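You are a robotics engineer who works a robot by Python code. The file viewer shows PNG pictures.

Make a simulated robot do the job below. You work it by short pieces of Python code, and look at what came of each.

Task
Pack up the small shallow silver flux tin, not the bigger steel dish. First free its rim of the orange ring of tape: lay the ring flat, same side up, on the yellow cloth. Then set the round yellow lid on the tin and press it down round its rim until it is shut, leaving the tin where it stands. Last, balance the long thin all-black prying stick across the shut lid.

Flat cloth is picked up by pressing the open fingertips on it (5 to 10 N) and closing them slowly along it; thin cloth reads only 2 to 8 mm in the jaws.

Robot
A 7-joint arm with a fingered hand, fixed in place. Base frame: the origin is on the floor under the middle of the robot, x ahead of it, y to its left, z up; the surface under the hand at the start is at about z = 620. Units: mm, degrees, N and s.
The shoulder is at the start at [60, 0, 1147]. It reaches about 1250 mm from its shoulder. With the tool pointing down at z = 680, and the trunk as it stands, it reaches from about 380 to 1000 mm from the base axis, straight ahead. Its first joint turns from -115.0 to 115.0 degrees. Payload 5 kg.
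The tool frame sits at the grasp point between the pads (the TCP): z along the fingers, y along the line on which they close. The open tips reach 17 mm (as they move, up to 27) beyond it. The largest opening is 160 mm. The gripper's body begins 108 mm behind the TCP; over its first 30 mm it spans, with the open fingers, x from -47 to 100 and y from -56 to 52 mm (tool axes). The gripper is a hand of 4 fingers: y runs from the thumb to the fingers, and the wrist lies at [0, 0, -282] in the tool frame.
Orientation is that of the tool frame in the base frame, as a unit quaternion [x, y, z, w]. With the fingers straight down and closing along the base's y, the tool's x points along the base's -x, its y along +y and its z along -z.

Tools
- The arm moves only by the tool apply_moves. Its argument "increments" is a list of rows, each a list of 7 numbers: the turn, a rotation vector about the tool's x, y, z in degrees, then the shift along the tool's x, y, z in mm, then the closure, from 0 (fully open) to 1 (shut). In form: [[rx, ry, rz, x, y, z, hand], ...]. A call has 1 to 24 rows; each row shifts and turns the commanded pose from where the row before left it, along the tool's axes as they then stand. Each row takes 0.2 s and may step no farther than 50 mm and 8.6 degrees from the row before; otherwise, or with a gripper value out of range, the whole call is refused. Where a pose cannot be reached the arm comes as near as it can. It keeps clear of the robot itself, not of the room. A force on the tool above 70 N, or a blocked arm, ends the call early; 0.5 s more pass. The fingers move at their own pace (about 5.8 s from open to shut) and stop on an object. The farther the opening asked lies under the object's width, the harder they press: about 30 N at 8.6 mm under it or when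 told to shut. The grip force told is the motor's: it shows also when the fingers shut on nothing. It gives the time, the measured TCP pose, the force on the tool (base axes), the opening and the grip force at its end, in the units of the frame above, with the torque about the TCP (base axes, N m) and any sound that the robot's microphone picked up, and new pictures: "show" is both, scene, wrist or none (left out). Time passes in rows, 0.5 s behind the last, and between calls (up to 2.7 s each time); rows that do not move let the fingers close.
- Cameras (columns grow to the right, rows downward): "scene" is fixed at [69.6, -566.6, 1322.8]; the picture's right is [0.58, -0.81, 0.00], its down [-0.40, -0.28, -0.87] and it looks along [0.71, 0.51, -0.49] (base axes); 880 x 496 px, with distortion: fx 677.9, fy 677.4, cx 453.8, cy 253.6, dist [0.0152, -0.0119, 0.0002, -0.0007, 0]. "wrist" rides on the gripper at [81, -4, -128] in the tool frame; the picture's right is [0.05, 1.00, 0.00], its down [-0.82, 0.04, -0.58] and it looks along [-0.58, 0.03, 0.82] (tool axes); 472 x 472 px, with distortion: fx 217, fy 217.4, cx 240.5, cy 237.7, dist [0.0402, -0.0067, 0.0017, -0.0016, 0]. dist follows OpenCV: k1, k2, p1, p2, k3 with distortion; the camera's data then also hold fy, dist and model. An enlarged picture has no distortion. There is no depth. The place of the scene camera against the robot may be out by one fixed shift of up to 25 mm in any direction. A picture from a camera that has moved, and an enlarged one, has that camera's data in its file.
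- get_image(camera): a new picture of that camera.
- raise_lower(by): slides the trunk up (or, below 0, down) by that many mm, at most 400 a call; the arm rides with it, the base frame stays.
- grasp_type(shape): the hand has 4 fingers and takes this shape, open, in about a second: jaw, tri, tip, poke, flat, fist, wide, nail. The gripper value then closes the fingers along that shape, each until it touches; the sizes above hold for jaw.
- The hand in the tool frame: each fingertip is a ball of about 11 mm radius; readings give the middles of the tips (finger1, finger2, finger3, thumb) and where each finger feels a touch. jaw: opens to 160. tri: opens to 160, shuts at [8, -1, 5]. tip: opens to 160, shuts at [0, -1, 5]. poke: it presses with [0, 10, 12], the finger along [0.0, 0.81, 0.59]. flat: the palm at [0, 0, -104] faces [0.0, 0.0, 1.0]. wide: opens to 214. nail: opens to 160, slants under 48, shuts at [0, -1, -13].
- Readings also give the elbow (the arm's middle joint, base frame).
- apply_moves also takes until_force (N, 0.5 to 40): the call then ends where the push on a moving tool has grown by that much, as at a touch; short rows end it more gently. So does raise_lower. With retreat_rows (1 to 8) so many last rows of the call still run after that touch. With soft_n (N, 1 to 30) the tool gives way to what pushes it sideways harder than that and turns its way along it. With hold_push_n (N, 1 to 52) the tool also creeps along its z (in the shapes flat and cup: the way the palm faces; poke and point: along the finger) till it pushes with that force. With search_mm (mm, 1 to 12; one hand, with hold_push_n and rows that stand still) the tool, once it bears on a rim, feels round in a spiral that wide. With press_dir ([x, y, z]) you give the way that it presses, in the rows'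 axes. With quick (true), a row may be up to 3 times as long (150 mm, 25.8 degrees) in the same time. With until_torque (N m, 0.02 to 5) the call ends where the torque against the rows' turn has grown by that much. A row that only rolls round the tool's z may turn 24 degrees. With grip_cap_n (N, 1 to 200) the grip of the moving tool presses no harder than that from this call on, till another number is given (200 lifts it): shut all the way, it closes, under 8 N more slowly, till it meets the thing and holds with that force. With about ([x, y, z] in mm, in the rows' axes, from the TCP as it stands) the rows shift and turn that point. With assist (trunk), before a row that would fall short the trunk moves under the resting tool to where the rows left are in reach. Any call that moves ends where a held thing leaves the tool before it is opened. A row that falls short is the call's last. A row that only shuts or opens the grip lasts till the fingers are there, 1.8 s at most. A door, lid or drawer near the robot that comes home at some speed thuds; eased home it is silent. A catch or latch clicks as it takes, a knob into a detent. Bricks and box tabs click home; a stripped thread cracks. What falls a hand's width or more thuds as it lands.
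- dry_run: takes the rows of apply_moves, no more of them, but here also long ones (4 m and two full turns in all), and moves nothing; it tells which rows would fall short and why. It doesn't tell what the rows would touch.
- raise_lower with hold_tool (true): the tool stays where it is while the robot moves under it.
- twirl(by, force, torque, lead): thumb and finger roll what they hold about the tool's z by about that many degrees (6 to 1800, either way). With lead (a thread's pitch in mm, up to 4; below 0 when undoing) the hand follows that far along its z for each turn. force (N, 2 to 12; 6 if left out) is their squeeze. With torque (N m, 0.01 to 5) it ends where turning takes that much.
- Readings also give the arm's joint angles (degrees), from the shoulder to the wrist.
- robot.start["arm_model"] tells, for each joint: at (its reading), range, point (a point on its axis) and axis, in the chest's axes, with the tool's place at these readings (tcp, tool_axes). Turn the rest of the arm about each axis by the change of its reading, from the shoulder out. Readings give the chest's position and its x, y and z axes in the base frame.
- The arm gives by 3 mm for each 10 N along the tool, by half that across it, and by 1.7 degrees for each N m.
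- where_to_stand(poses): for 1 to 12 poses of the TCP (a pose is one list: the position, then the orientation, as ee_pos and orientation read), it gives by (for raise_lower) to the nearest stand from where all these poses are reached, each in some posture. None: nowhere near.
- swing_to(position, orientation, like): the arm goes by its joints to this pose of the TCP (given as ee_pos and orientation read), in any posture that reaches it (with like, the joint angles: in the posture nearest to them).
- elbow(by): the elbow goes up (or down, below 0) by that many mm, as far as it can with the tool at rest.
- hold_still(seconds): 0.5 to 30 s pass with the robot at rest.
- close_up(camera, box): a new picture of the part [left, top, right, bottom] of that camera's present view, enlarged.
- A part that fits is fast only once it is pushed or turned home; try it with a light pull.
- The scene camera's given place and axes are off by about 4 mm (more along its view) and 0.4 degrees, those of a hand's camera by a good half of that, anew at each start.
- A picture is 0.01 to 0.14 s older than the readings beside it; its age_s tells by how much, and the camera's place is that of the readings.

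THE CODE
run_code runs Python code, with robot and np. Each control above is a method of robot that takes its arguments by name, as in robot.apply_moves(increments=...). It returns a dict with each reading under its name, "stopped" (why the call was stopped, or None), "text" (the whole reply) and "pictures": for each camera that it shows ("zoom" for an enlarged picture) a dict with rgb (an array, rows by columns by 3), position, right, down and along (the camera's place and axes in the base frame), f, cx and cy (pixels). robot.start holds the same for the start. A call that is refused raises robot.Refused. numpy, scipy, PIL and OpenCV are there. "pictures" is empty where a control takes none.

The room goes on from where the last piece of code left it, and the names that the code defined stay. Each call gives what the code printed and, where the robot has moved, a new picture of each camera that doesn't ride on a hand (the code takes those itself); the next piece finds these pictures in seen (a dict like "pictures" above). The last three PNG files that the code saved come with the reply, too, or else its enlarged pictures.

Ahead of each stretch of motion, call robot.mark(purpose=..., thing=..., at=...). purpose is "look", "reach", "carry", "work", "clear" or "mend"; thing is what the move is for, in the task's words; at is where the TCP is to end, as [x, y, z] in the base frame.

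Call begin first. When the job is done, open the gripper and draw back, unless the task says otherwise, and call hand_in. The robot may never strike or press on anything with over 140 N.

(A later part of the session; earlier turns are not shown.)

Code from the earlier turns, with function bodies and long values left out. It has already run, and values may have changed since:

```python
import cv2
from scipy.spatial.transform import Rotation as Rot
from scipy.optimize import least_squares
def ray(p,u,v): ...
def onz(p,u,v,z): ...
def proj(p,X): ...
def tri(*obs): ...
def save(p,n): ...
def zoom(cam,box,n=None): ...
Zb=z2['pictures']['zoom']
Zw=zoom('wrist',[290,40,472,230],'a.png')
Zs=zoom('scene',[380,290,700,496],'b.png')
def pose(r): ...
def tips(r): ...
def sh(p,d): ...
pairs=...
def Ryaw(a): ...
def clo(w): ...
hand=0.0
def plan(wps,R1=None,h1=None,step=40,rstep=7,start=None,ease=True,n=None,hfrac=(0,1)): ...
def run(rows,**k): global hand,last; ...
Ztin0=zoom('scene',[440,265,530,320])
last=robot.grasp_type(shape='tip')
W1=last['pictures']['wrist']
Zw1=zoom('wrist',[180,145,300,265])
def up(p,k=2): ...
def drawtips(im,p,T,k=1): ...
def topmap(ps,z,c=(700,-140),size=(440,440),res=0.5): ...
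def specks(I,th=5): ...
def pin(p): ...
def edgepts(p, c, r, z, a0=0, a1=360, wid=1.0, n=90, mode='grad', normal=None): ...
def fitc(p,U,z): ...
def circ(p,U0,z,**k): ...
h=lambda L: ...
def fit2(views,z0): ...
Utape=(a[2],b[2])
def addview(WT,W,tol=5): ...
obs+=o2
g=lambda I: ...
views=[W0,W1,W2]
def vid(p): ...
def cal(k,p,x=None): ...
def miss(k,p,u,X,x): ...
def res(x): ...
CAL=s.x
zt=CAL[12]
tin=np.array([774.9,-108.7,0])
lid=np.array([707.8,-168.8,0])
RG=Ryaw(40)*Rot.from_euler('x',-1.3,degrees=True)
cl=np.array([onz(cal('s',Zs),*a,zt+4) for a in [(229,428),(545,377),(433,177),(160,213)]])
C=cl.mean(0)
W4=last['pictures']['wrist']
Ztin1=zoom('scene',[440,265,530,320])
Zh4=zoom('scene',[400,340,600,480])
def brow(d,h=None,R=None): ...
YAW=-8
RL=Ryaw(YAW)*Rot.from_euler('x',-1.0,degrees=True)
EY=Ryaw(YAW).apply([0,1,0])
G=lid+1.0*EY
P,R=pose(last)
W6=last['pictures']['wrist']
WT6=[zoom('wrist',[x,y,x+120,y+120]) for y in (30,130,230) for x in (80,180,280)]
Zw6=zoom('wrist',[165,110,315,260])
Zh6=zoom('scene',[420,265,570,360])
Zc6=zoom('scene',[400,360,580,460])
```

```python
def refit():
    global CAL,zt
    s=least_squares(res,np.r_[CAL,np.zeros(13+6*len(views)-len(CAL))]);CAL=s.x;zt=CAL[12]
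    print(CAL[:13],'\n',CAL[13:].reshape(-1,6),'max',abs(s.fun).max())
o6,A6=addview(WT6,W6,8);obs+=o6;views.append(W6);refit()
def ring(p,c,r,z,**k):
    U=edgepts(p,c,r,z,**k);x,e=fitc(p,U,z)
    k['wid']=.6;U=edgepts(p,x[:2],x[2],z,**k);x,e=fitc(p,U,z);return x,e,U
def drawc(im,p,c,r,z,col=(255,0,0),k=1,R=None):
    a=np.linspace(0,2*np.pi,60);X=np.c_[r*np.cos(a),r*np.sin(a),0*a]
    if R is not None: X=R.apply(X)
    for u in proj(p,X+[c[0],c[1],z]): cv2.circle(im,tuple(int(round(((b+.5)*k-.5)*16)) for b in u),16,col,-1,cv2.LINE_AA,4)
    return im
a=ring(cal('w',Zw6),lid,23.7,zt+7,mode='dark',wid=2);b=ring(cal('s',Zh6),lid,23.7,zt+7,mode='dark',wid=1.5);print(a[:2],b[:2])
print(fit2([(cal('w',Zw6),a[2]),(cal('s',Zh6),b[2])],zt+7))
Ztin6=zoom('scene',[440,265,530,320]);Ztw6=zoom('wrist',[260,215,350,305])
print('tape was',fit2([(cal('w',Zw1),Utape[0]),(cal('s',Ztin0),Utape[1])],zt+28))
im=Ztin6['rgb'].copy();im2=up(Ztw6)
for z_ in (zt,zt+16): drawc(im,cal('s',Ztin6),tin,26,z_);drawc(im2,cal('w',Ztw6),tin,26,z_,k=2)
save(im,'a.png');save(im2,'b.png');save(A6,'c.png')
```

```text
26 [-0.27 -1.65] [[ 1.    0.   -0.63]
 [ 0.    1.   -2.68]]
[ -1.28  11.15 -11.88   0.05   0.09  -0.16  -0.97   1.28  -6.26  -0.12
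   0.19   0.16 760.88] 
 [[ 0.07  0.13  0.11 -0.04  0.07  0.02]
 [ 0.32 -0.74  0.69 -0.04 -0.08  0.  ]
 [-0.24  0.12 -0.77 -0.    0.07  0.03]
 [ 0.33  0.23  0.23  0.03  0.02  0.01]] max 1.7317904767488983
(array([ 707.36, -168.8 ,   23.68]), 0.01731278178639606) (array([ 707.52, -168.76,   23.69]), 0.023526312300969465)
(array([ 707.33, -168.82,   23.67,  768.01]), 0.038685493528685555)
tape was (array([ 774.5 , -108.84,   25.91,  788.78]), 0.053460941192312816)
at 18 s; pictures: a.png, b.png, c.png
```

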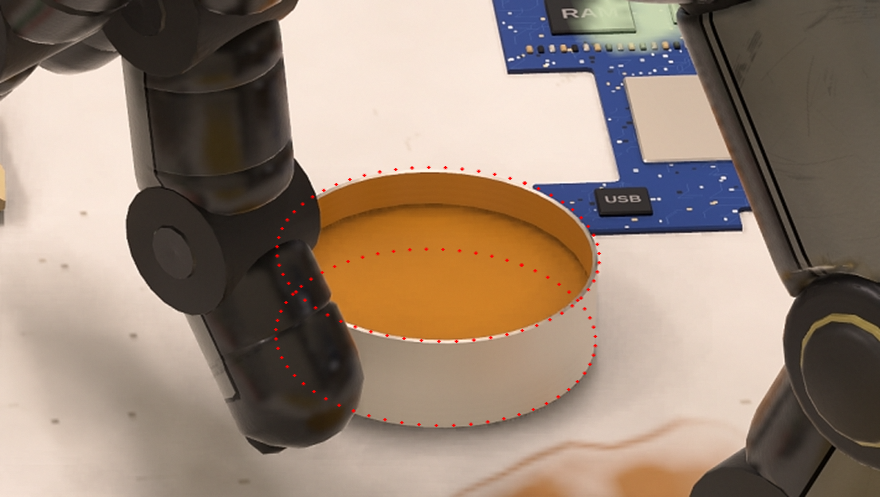

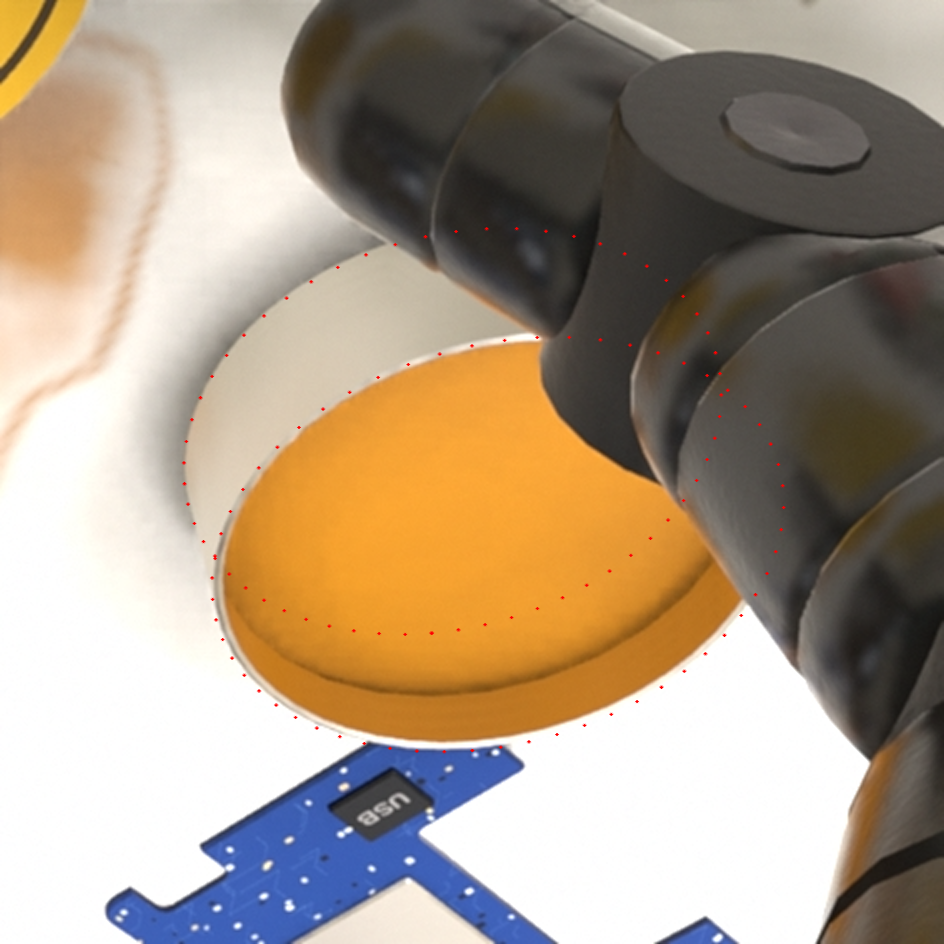

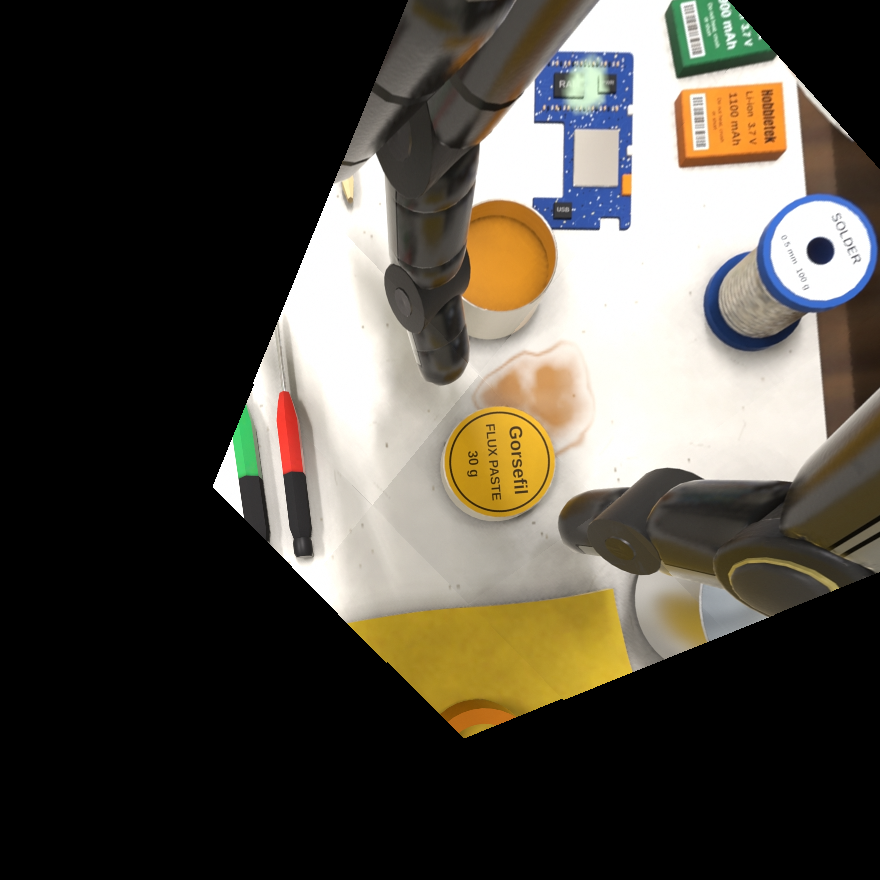

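```python
lid=np.array([707.4,-168.8,0]);tin=np.array([774.6,-108.8,0])
robot.mark(purpose='reach',thing='round yellow lid',at=[707.4,-168.2,776])
rows=[brow([-.1,-.3,-5],clo(63),RL) for _ in range(3)]+[brow([0,0,-1.2],clo(63),RL) for _ in range(8)]
run(rows,until_force=2.5)
r7=last;print(tips(last))
Zw7=zoom('wrist',[160,140,320,300]);Zh7=zoom('scene',[400,280,570,370])
a=ring(cal('w',Zw7),lid,23.7,zt+7,mode='dark',wid=2);print(a[:2])
save(up(Zw7),'a.png');save(Zh7,'b.png')
```

```text
t: 19.7
ee_pos: [708.1, -167.5, 778.7]
orientation: [0.07, 0.998, 0.009, 0.004]
force: [0.1, 0.0, 1.2]
moment: [-0.07, 0.03, -0.01]
gripper_width: 63.3
grasp_force: 0.1
shape: tip
fingertips: [[30.1, 123.1, -12.8], [-0.1, 42.1, 5.7], [-29.2, 122.7, -12.7], [0.3, -44.0, 4.1]]
touch: [-, -, -, [6.1, -50.3, 18.9]]
joint angles: [25.0, 49.8, 13.2, 101.8, -17.9, 30.2, -82.7]
elbow: [434.8, -164.9, 1440.1]
joints allow a turn about the tool's z of: [320.0, -120.0]
trunk travel left (down, up): [-502.0, 488.0]
chest position: [0.4, -0.9, 1145.4]
chest axes: [[1.0, 0.0, -0.0001], [0.0, 1.0, 0.0], [0.0001, 0.0, 1.0]]
stopped in row 6: the force on the tool changed by as much as was asked; the commanded pose now lies on the row's line, as far along as the tool got
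[[ 695.35  -41.64  793.57]
 [ 714.12 -125.73  773.78]
 [ 754.01  -50.32  793.86]
 [ 701.7  -210.95  773.78]]
(array([ 706.84, -169.06,   23.64]), 0.023944111123197942)
at 20 s; pictures: scene, a.png, b.png
```

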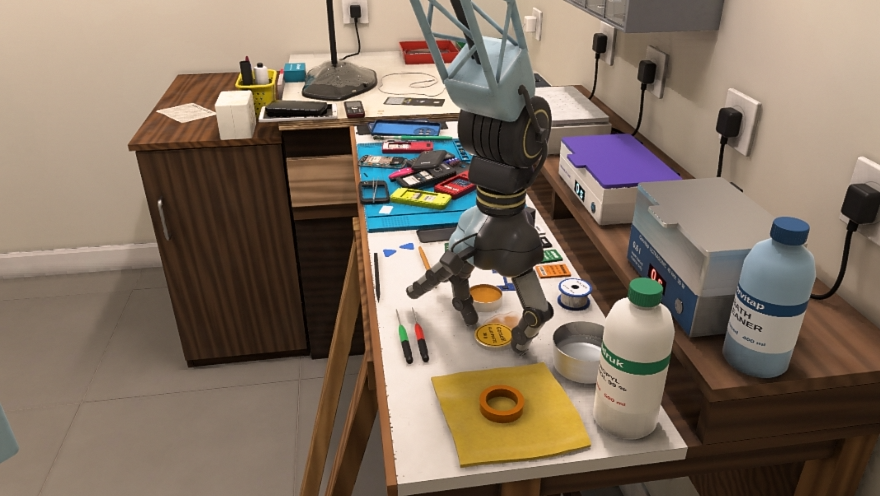

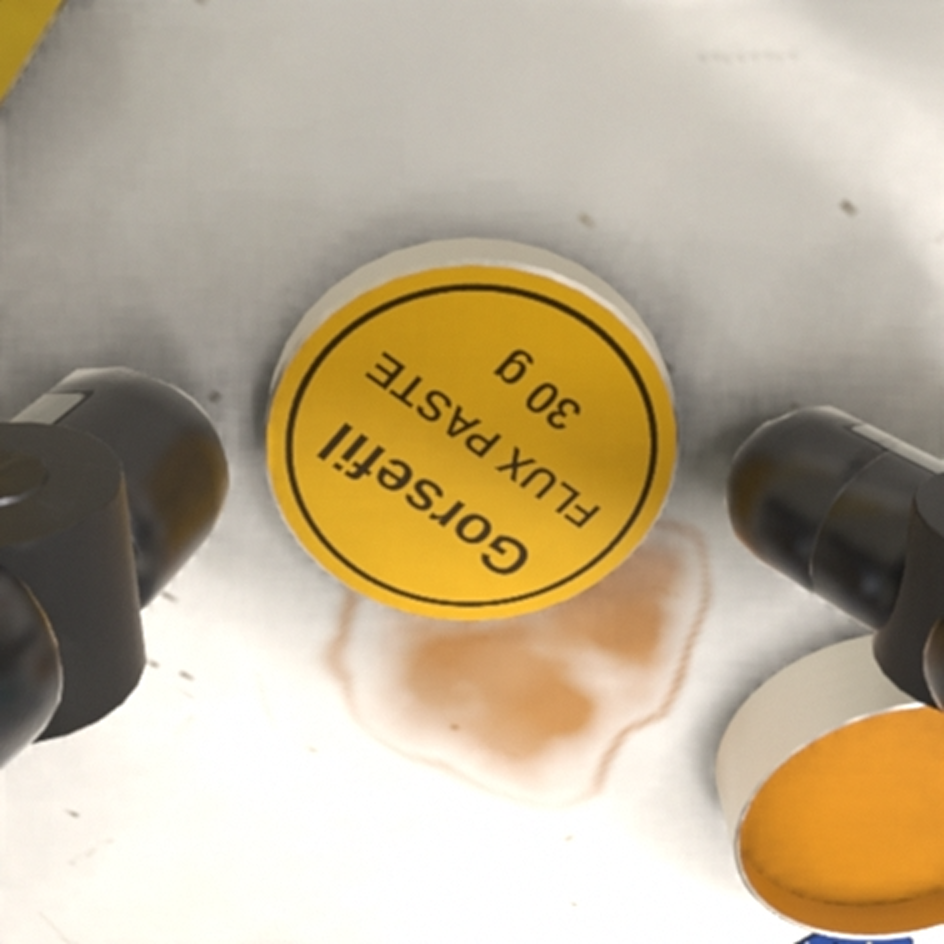

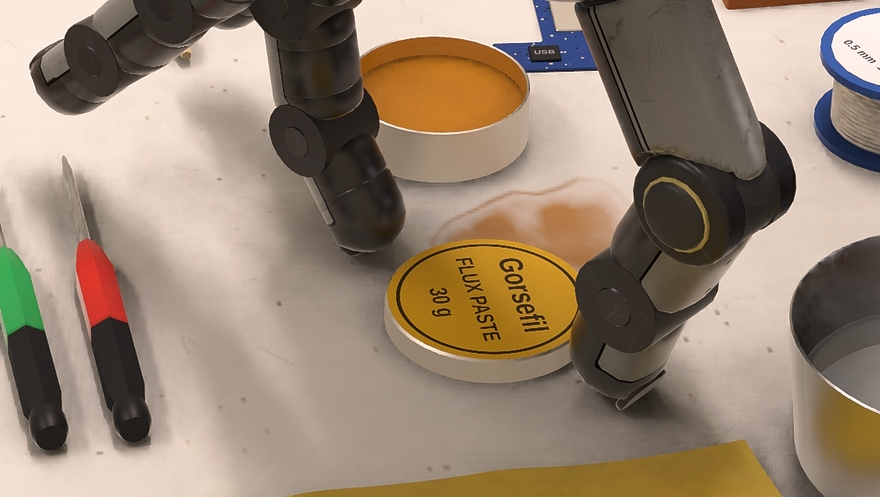

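```python
robot.mark(purpose='reach',thing='round yellow lid',at=[707.4,-168,778])
run([brow([-.6,-.3,0],clo(63),RL),[0,0,0,0,0,0,1.0],[0,0,0,0,0,0,1.0]],hold_push_n=3.5,grip_cap_n=6)
r8=last;print(tips(last))
Zw8=zoom('wrist',[160,140,320,300]);Zh8=zoom('scene',[400,280,570,370])
a=ring(cal('w',Zw8),lid,23.7,zt+7,mode='dark',wid=2);print(a[:2])
save(up(Zw8),'a.png');save(Zh8,'b.png')
```

```text
t: 21.9
ee_pos: [706.2, -169.8, 780.4]
orientation: [0.07, 0.997, 0.009, 0.005]
force: [0.1, -0.1, 4.1]
mean force: [-0.07, -0.36, 3.81]
moment: [0.01, 0.0, -0.03]
gripper_width: 42.5
grasp_force: 5.1
shape: tip
fingertips: [[30.0, 106.1, -0.2], [0.1, 28.3, 6.3], [-30.1, 113.1, -5.0], [-0.1, -34.8, 3.8]]
touch: [-, [1.1, 23.9, 13.0], -, [0.7, -28.9, 13.3]]
joint angles: [25.1, 49.8, 13.2, 101.9, -17.9, 30.1, -82.8]
elbow: [434.8, -163.7, 1435.5]
joints allow a turn about the tool's z of: [320.0, -120.0]
trunk travel left (down, up): [-502.0, 488.0]
chest position: [0.2, -0.9, 1145.5]
chest axes: [[1.0, 0.0, 0.0001], [0.0, 1.0, 0.0], [-0.0001, 0.0, 1.0]]
[[ 691.31  -60.57  782.32]
 [ 710.12 -141.66  774.63]
 [ 751.74  -62.12  787.77]
 [ 701.48 -204.2   775.95]]
(array([ 705.35, -170.81,   23.42]), 0.024308972706876375)
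at 22 s; pictures: scene, a.png, b.png
```

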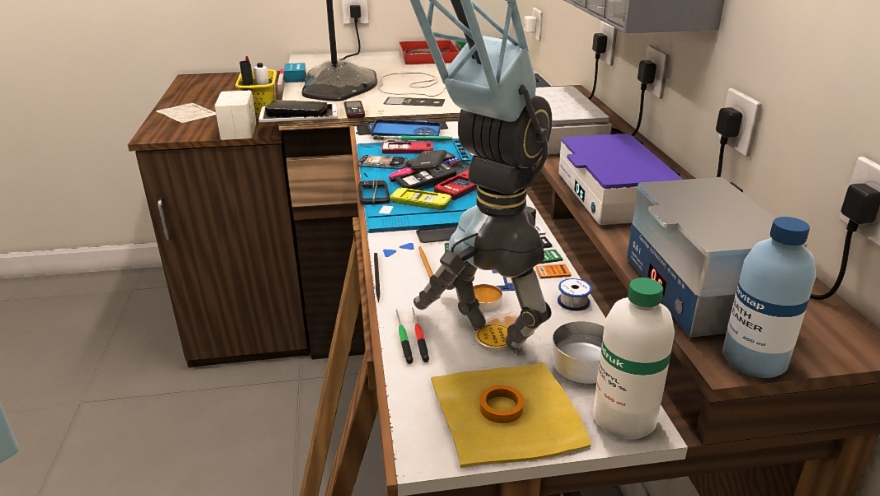

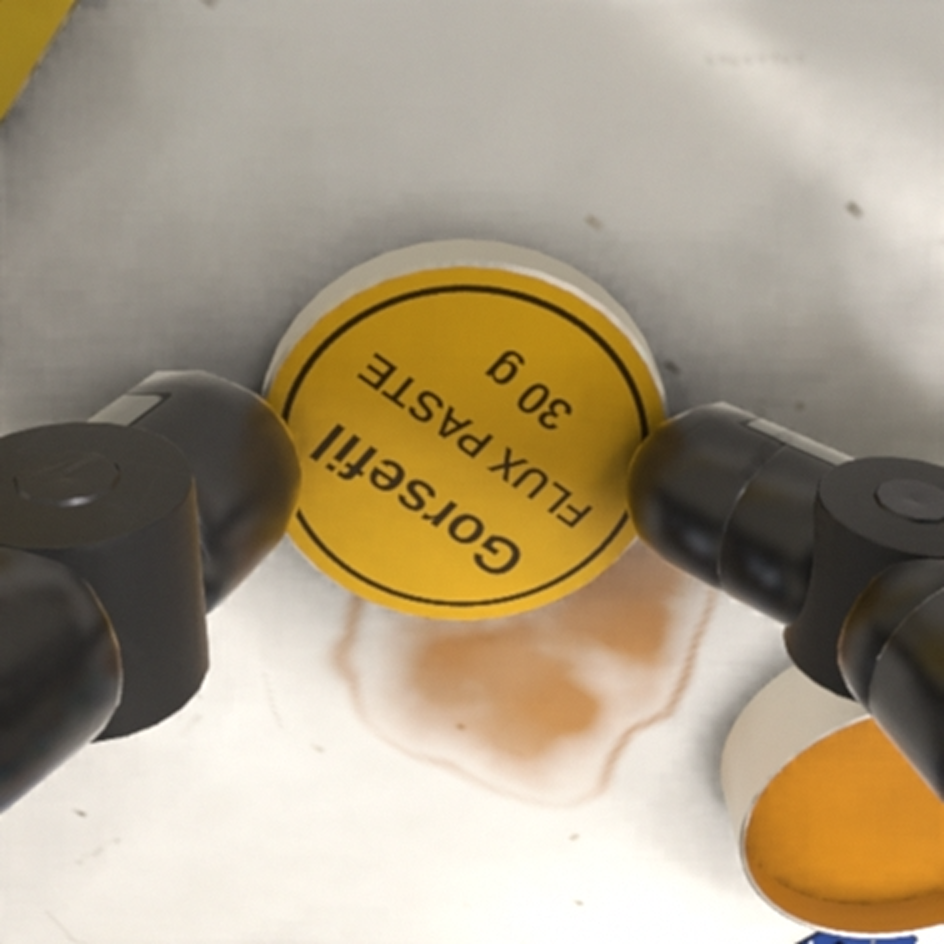

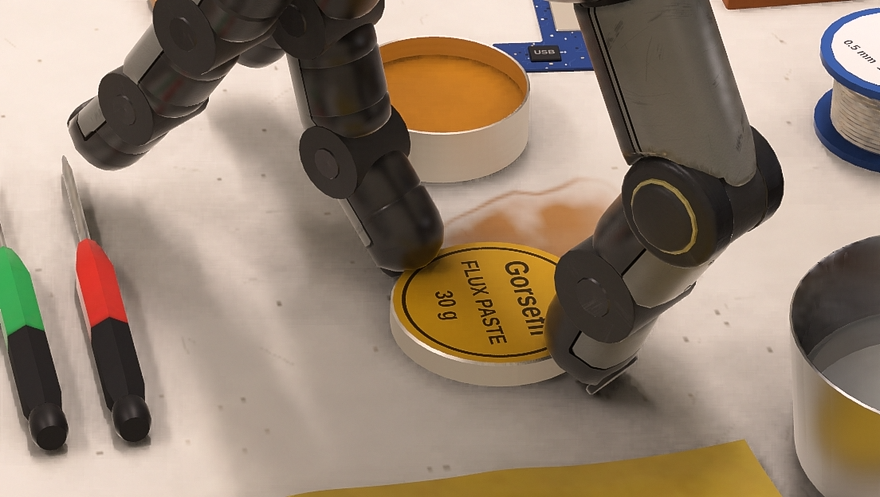

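```python
robot.mark(purpose='reach',thing='round yellow lid',at=[706.5,-169.5,778])
run([[0,0,0,0,0,0,1.0]]*5,hold_push_n=10,grip_cap_n=3.5)
r9=last;print(tips(last))
Zw9=zoom('wrist',[160,140,320,300]);Zh9=zoom('scene',[445,300,545,360])
a=ring(cal('w',Zw9),lid+[-1,-1.5,0],23.7,zt+7,mode='dark',wid=2);print(a[:2])
save(up(Zw9),'a.png');save(g(Zh9['rgb']),'b.png')
```

```text
t: 23.2
ee_pos: [706.3, -169.3, 779.9]
orientation: [0.07, 0.997, 0.009, 0.005]
force: [-0.4, -0.1, 9.7]
mean force: [-1.03, -0.54, 8.17]
moment: [-0.06, 0.02, 0.01]
gripper_width: 42.7
grasp_force: 4.1
shape: tip
fingertips: [[29.4, 112.7, -4.0], [0.1, 28.3, 6.3], [-30.3, 105.8, -1.2], [-0.1, -34.8, 3.8]]
touch: [-, [1.5, 23.4, 13.7], -, [1.4, -30.0, 12.7]]
joint angles: [25.1, 49.9, 13.2, 101.9, -18.0, 30.0, -82.7]
elbow: [434.8, -163.7, 1435.5]
joints allow a turn about the tool's z of: [320.0, -120.0]
trunk travel left (down, up): [-502.0, 488.0]
chest position: [-0.1, -0.8, 1145.5]
chest axes: [[1.0, 0.0, 0.0004], [0.0, 1.0, -0.0001], [-0.0004, 0.0001, 1.0]]
[[ 692.88  -53.68  785.75]
 [ 710.22 -141.16  774.13]
 [ 751.06  -68.81  783.34]
 [ 701.58 -203.7   775.45]]
(array([ 707.63, -170.28,   23.76]), 0.018111897322169668)
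at 23 s; pictures: scene, a.png, b.png
```

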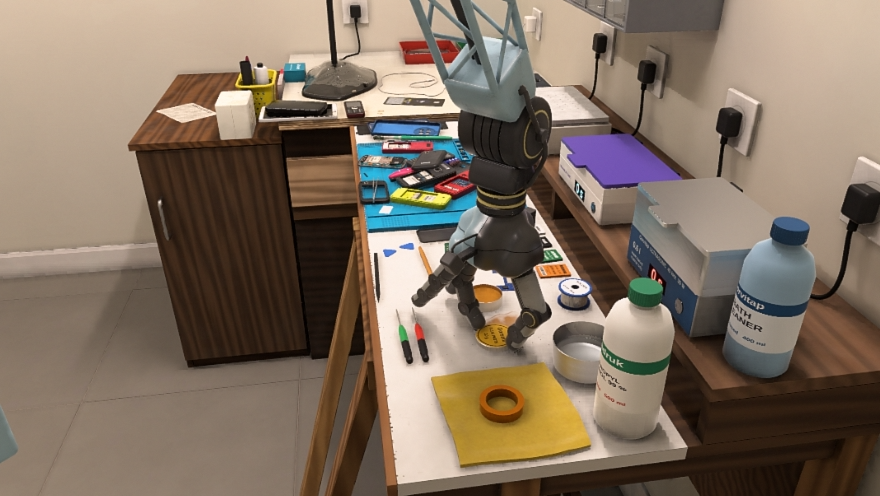

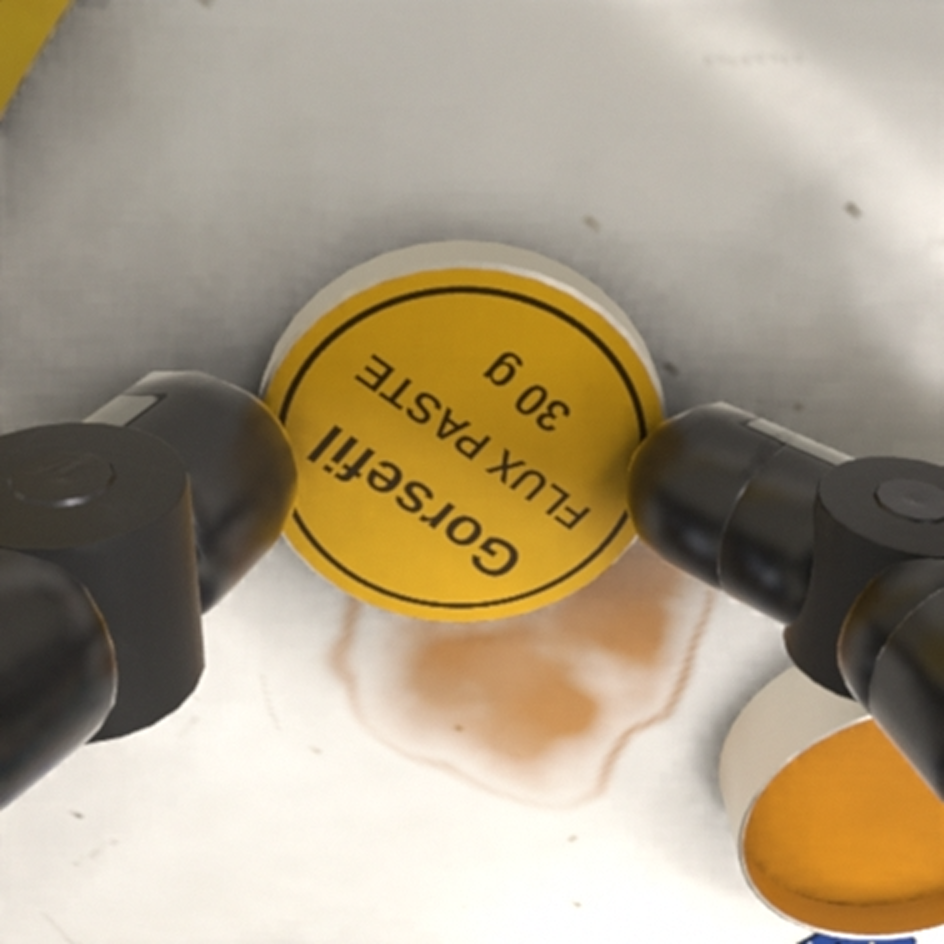

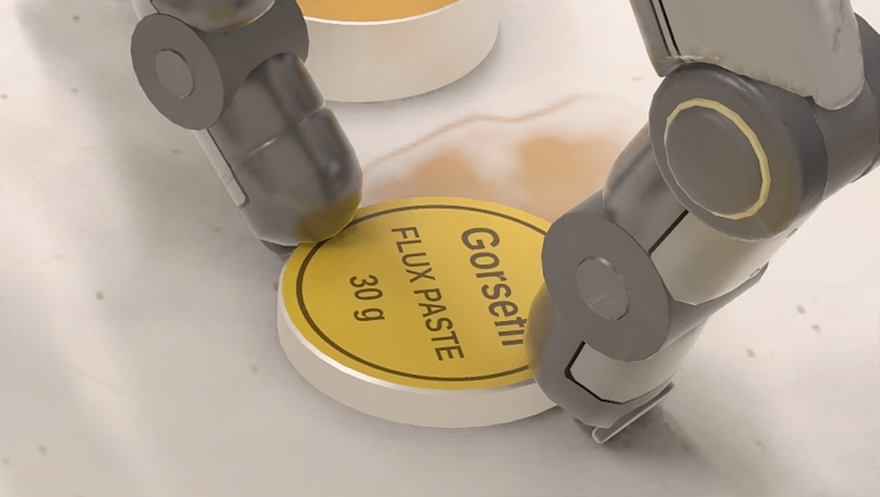

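```python
robot.mark(purpose='carry',thing='round yellow lid',at=[706.5,-169.5,806])
run([brow([0,0,d],1.0,RL) for d in (2,3,4,6,8,6)])
r10=last;print(tips(last))
Zw10=zoom('wrist',[160,120,340,300]);Zh10=zoom('scene',[430,270,580,360])
save(up(Zw10),'a.png');save(g(Zh10['rgb']),'b.png')
```

```text
t: 24.6
ee_pos: [706.4, -168.5, 799.6]
orientation: [0.07, 0.997, 0.01, 0.005]
force: [-0.1, 0.4, -0.3]
moment: [-0.02, -0.01, 0.03]
gripper_width: 27.6
grasp_force: 0.1
shape: tip
fingertips: [[30.4, 119.0, -10.6], [-0.1, 21.6, 6.2], [-30.1, 123.2, -13.6], [-0.6, -27.6, 3.6]]
joint angles: [25.6, 47.9, 14.0, 102.4, -17.5, 31.6, -83.1]
elbow: [422.3, -162.3, 1449.1]
joints allow a turn about the tool's z of: [320.0, -120.0]
trunk travel left (down, up): [-502.0, 488.0]
chest position: [0.3, -0.9, 1145.5]
chest axes: [[1.0, 0.0, 0.0], [0.0, 1.0, 0.0], [0.0, 0.0, 1.0]]
stopped in row 6: the held thing left the tool; the commanded pose is now the measured one
[[ 692.79  -46.64  812.4 ]
 [ 709.59 -147.01  793.85]
 [ 753.25  -51.    816.  ]
 [ 703.18 -195.84  795.44]]
at 25 s; pictures: scene, a.png, b.png
```

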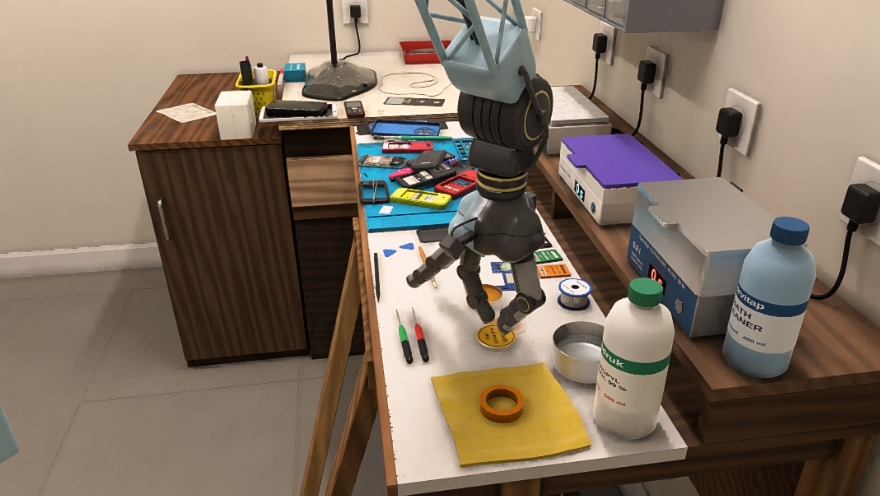

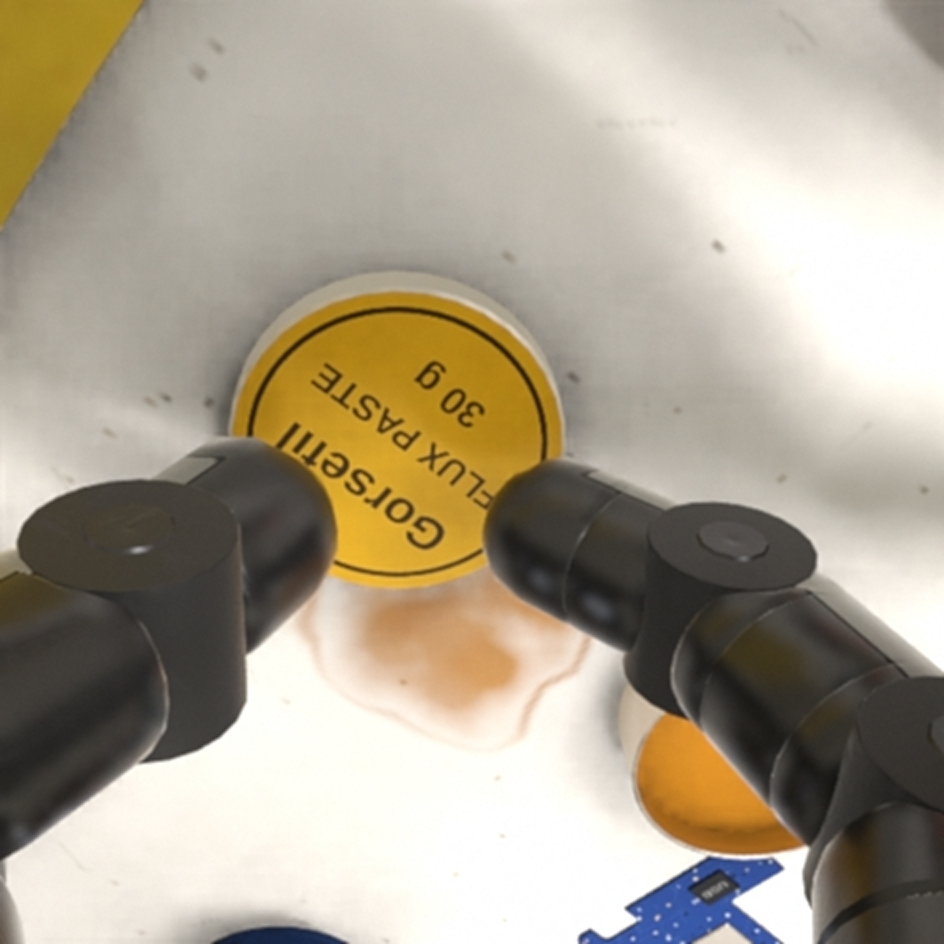

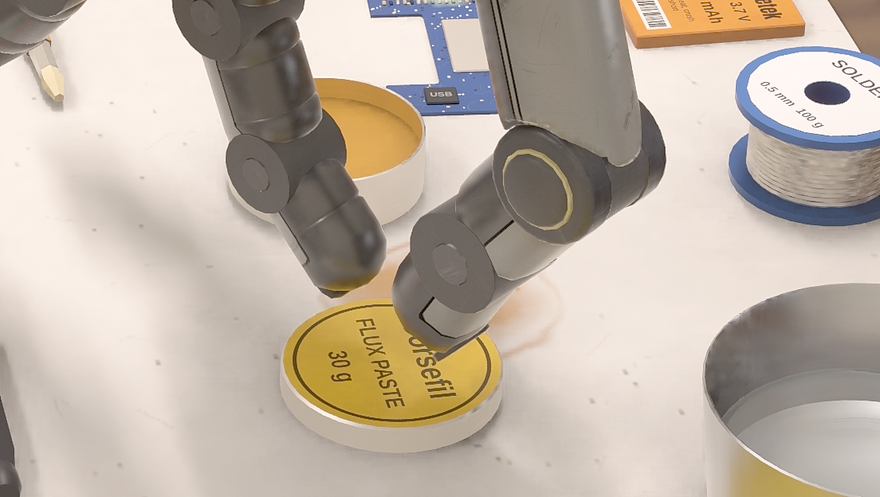

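```python
pz=cal('s',Zs)
Ud=[(471,116),(480,92),(510,79),(548,76),(580,81),(480,140),(510,161),(545,170),(580,172)]
Uw=h([(168,185),(185,132),(225,112),(280,122),(335,170),(360,235),(345,295),(295,321),(235,298),(185,245)])
print('dish',fit2([(pz,Ud),(cal('w',W1),Uw)],800))
robot.mark(purpose='mend',thing='round yellow lid',at=[707,-169,830])
run(plan([[707,-169,830]],RL,clo(50),step=14))
last=robot.grasp_type(shape='nail');hand=0.0;print(last['text'])
Zh11=zoom('scene',[380,200,640,380],'a.png')
```

```text
dish (array([ 723.9 , -291.78,   41.23,  801.63]), 0.30441227434412355)
t: 26.6
ee_pos: [706.7, -168.8, 830.3]
orientation: [0.07, 0.997, 0.007, 0.001]
force: [0.2, -0.7, -0.3]
moment: [0.03, -0.01, -0.03]
gripper_width: 34.5
grasp_force: 0.0
shape: tip
fingertips: [[29.7, 124.6, -14.6], [0.0, 29.6, 6.8], [-29.8, 125.1, -15.2], [0.2, -30.3, 4.7]]
joint angles: [26.0, 45.3, 14.7, 102.5, -17.0, 34.5, -83.3]
elbow: [410.5, -157.5, 1469.5]
joints allow a turn about the tool's z of: [320.0, -120.0]
trunk travel left (down, up): [-502.0, 488.0]
chest position: [0.5, -0.9, 1145.5]
chest axes: [[1.0, 0.0, -0.0002], [0.0, 1.0, 0.0], [0.0002, 0.0, 1.0]]
t: 27.7
ee_pos: [706.8, -168.7, 830.3]
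orientation: [0.07, 0.997, 0.007, 0.001]
force: [-0.1, -0.3, 0.2]
moment: [0.02, 0.02, 0.0]
gripper_width: 159.3
grasp_force: 0.0
shape: nail
fingertips: [[29.7, 124.6, -14.6], [-0.3, 89.0, 6.7], [-29.8, 125.1, -15.2], [-0.6, -89.7, 4.4]]
joint angles: [26.0, 45.3, 14.7, 102.4, -17.0, 34.5, -83.2]
elbow: [410.5, -157.5, 1469.5]
trunk travel left (down, up): [-502.0, 488.0]
chest position: [0.4, -0.9, 1145.5]
chest axes: [[1.0, 0.0, -0.0001], [0.0, 1.0, 0.0], [0.0001, 0.0, 1.0]]
at 28 s; pictures: scene, a.png
```

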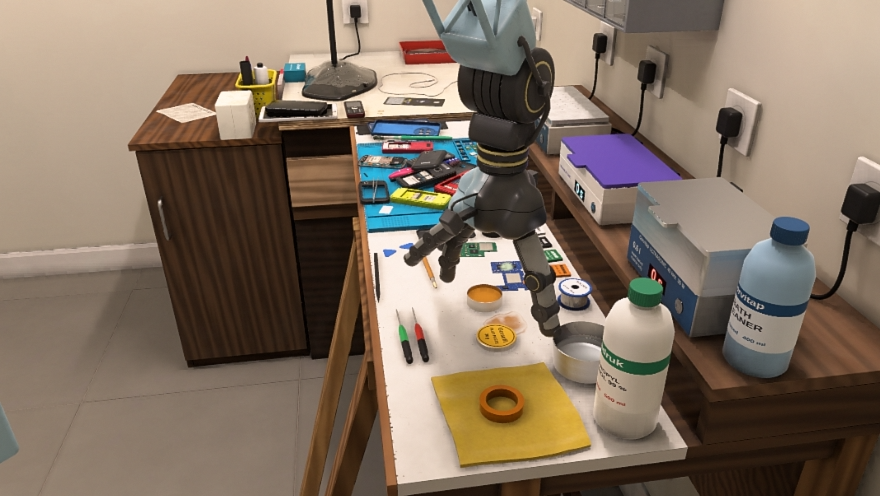

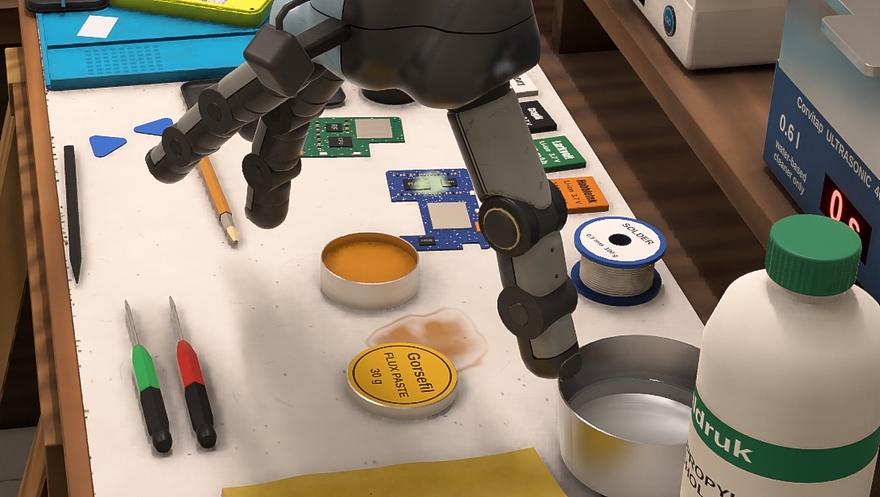

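```python
Ztin11=zoom('scene',[440,265,530,320]);Zlid11=zoom('scene',[450,310,540,360]);Zst11=zoom('scene',[330,245,430,310])
b=ring(cal('s',Zlid11),[707,-171],23.7,zt+7.1,mode='dark',wid=2);print('lid',b[:2]);lid[:2]=b[0][:2]
t=ring(cal('s',Ztin11),tin,25.1,zt+15.8,wid=.5);print('tin inner rim',t[:2])
t=ring(cal('s',Ztin11),tin,25.9,zt,wid=.6,a0=140,a1=290);print('tin base',t[:2])
robot.mark(purpose='mend',thing='round yellow lid',at=list(lid+EY+[0,0,790]))
P,_=pose(last)
hand=clo(52)
rows=[[0,0,0,0,0,0,clo(112)],[0,0,0,0,0,0,clo(78)]]+plan([lid+EY+[0,0,797]],RL,clo(52),n=6)
run(rows)
r12=last;print(tips(last))
Zw12=zoom('wrist',[120,110,360,350]);Zh12=zoom('scene',[420,260,600,370])
save(g(up(Zw12)),'a.png');save(g(Zh12['rgb']),'b.png')
```

```text
lid (array([ 706.98, -172.08,   23.69]), 0.030101787194841023)
tin inner rim (array([ 774.59, -108.69,   25.11]), 0.0390575136628879)
tin base (array([ 774.42, -108.79,   26.01]), 0.019754316113488102)
t: 32.3
ee_pos: [705.7, -170.7, 797.4]
orientation: [0.071, 0.997, 0.011, -0.002]
force: [0.0, 0.3, 0.0]
moment: [0.0, -0.02, -0.01]
gripper_width: 52.1
grasp_force: 0.0
shape: nail
fingertips: [[29.7, 124.6, -14.6], [0.3, 35.9, -9.4], [-30.1, 124.3, -14.5], [1.0, -39.1, -10.7]]
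joint angles: [25.8, 48.5, 14.1, 101.4, -17.6, 32.7, -83.2]
elbow: [424.6, -166.9, 1448.8]
joints allow a turn about the tool's z of: [320.0, -120.0]
trunk travel left (down, up): [-502.0, 488.0]
chest position: [0.4, -0.9, 1145.5]
chest axes: [[1.0, 0.0, -0.0001], [0.0, 1.0, 0.0], [0.0001, 0.0, 1.0]]
[[ 694.    -43.51  814.86]
 [ 710.51 -135.34  807.58]
 [ 753.15  -52.27  814.42]
 [ 699.19 -209.49  807.26]]
at 32 s; pictures: scene, a.png, b.png
```

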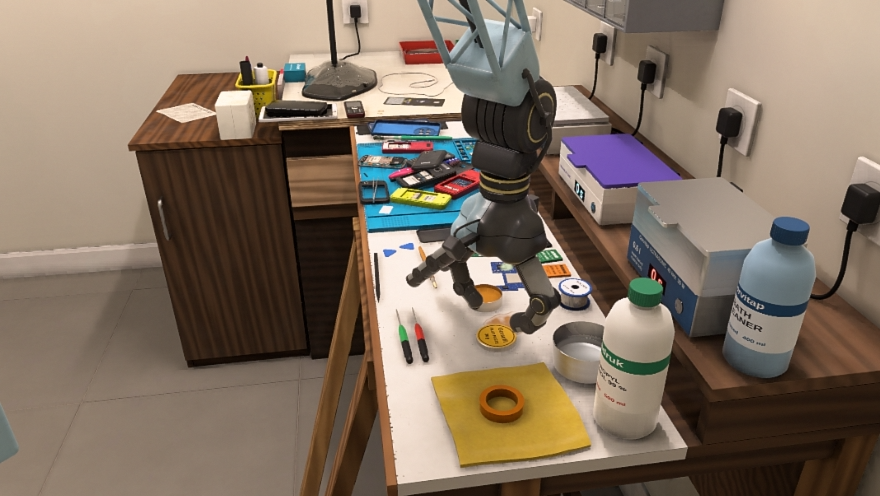

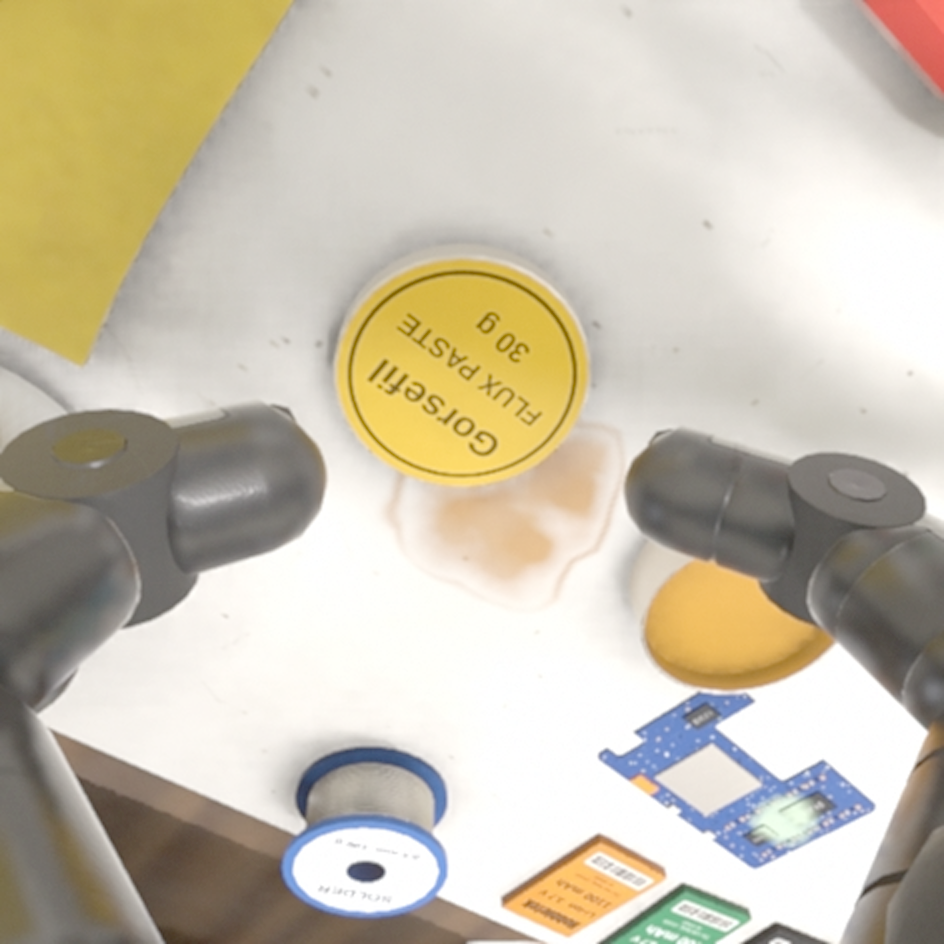

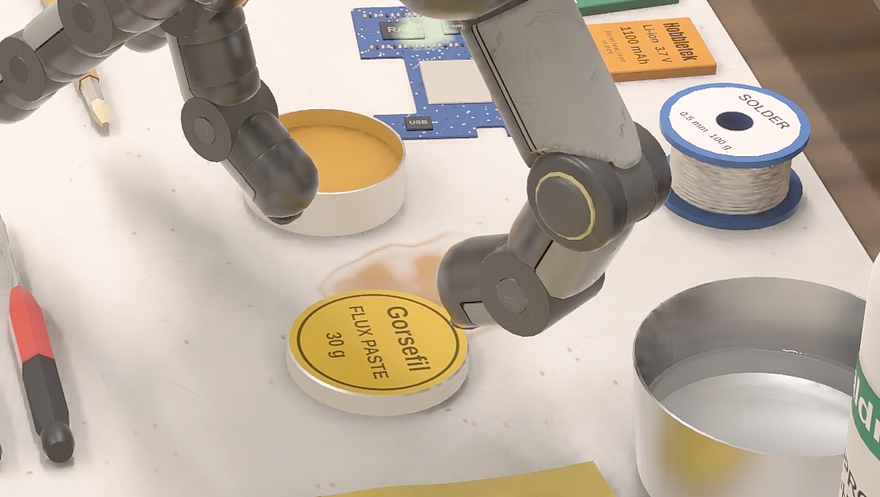

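```python
P,R=pose(r12);pw=cal('w',Zw12);ps=cal('s',Zh12)
for n,a,b in [('thumb hub',(89,447),(511,296)),('finger hub',(857,483),(203,131))]:
    X,e=tri((pw,*h([a])[0]),(ps,*b));print(n,R.inv().apply(X-P),e,X)
Zk=zoom('wrist',[20,180,180,340])
Zn1=zoom('wrist',[150,190,230,270]);Zn2=zoom('wrist',[260,190,340,270])
Zs1=zoom('scene',[440,270,570,345])
save(g(np.hstack([Zn1['rgb'],Zn2['rgb']])),'a.png');save(g(Zs1['rgb']),'b.png');save(g(Zk['rgb']),'c.png')
a=ring(pw,lid,23.7,zt+7.1,mode='dark',wid=2);print(a[:2])
```

```text
thumb hub [ 12.35 -58.48 -23.78] [0.2, 0.2] [ 685.25 -227.36  819.98]
finger hub [ 10.29  60.15 -21.75] [0.2, 0.2] [ 704.09 -110.2   820.51]
(array([ 706.72, -172.39,   23.73]), 0.0520203528803318)
at 32 s; pictures: a.png, b.png, c.png
```

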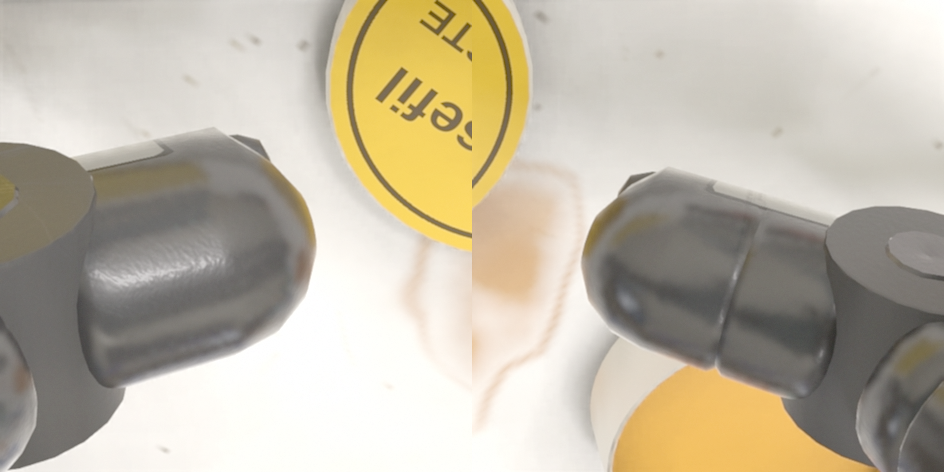

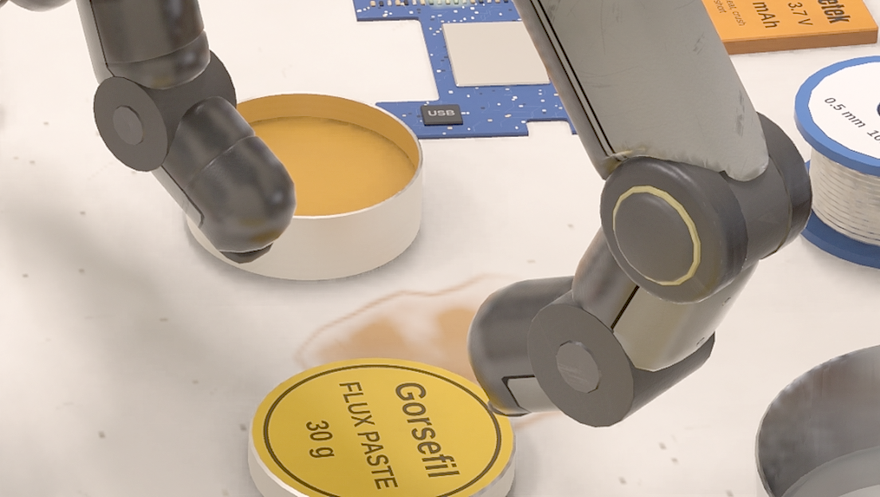

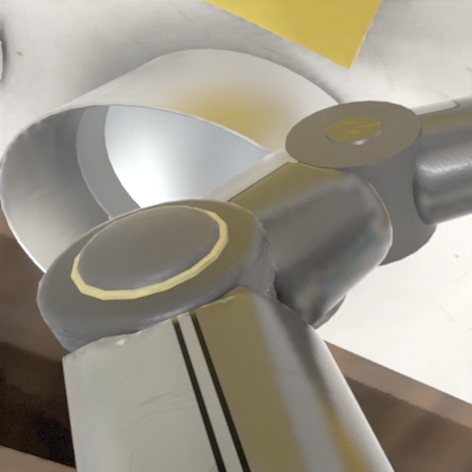

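```python
X,e=tri((cal('w',Zk),153,248),(cal('s',Zs1),655,236));k=R.inv().apply(X-P);print(k,e)
dish=np.array([724.5,-292.3])
for yaw in (-8,-4,-12):
    Rr=Ryaw(yaw);G=lid+Rr.apply([0,1.3,0])+[0,0,762.5]
    a=np.linspace(0,2*np.pi,72);best=1e9
    rim=np.c_[dish[0]+42*np.cos(a),dish[1]+42*np.sin(a),0*a+802]
    for c,r_,hw in (((k[1],k[2]),15,k[0]),((-58.5,-23.8),12.5,12.4),(((k[1]-58.5)/2,(k[2]-23.8)/2),13,12)):
        for xx in np.linspace(-hw,hw,5):
            Q=G+Rr.apply(np.c_[0*a+xx,c[0]+r_*np.cos(a),c[1]+r_*np.sin(a)])
            dr=np.linalg.norm(Q[:,:2]-dish,axis=1)-42;dz=np.clip(Q[:,2]-802,0,None)
            best=min(best,np.hypot(dr,dz).min())
    print(yaw,'dish clearance',best,'spare',G+Rr.apply([[30,124,-14.5],[-30,124,-14.5],[30,100,-14.5],[-30,100,-14.5]]))
_,fm=topmap([],zt)
print('red shaft',onz(cal('s',Zs),134,42,zt+2),onz(cal('s',Zs),144,84,zt+4),'pencil tip',onz(cal('s',Zb),620,315,zt+3))
```

```text
[ 14.18 -74.14 -62.08] [0.1, 0.1]
-8 dish clearance 2.7998661693786513 spare [[694.71 -43.82 777.  ]
 [754.13 -52.17 777.  ]
 [691.37 -67.59 777.  ]
 [750.79 -75.94 777.  ]]
-4 dish clearance 1.4111077514889019 spare [[685.8  -44.99 777.  ]
 [745.65 -49.18 777.  ]
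 [684.12 -68.93 777.  ]
 [743.98 -73.12 777.  ]]
-12 dish clearance 5.16919799891447 spare [[703.69 -43.28 777.  ]
 [762.38 -55.75 777.  ]
 [698.7  -66.75 777.  ]
 [757.39 -79.23 777.  ]]
red shaft [700.64 -34.46 762.88] [667.91 -67.87 764.88] pencil tip [759.91 -31.5  763.88]
at 32 s; pictures: none, as the robot has not moved
```

```python
YAW=-11;EY=Ryaw(YAW).apply([0,1,0]);EX=Ryaw(YAW).apply([1,0,0])
RN=Ryaw(YAW)*Rot.from_euler('x',0.7,degrees=True)
G=lid+1.6*EY-0.4*EX
robot.mark(purpose='mend',thing='round yellow lid',at=list(G+[0,0,764]))
rows=plan([G+[0,0,785],G+[0,0,769]],RN,hand,n=6,ease=False)+[brow([0,0,-1.2],hand,RN) for _ in range(8)]
run(rows,until_force=3)
r13=last;print(tips(last))
Zw13=zoom('wrist',[130,120,350,340]);Zh13=zoom('scene',[400,275,600,390])
a=ring(cal('w',Zw13),lid,23.7,zt+7.1,mode='dark',wid=2);print(a[:2])
save(g(up(Zw13)),'a.png');save(g(Zh13['rgb']),'b.png')
```

```text
t: 35.7
ee_pos: [709.8, -170.6, 762.3]
orientation: [0.092, 0.996, -0.006, 0.002]
force: [-0.6, 0.6, 2.7]
moment: [0.06, -0.02, 0.02]
gripper_width: 51.4
grasp_force: 0.0
shape: nail
fingertips: [[29.7, 124.6, -14.6], [0.3, 35.9, -9.4], [-30.1, 124.3, -14.5], [1.0, -39.1, -10.7]]
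touch: [-, [2.7, 30.5, 2.0], -, -]
joint angles: [22.5, 51.3, 10.7, 101.0, -18.7, 29.3, -78.7]
elbow: [446.8, -149.7, 1427.2]
joints allow a turn about the tool's z of: [310.0, -130.0]
trunk travel left (down, up): [-502.0, 488.0]
chest position: [0.3, -1.0, 1145.5]
chest axes: [[1.0, 0.0, 0.0], [0.0, 1.0, 0.0], [0.0, 0.0, 1.0]]
stopped in row 14: the force on the tool changed by as much as was asked; the commanded pose now lies on the row's line, as far along as the tool got
[[ 703.39  -42.5   775.31]
 [ 716.05 -135.14  771.28]
 [ 762.12  -53.75  775.51]
 [ 701.62 -208.72  773.45]]
(array([ 706.73, -171.58,   23.61]), 0.030660852665260308)
at 36 s; pictures: scene, a.png, b.png
```

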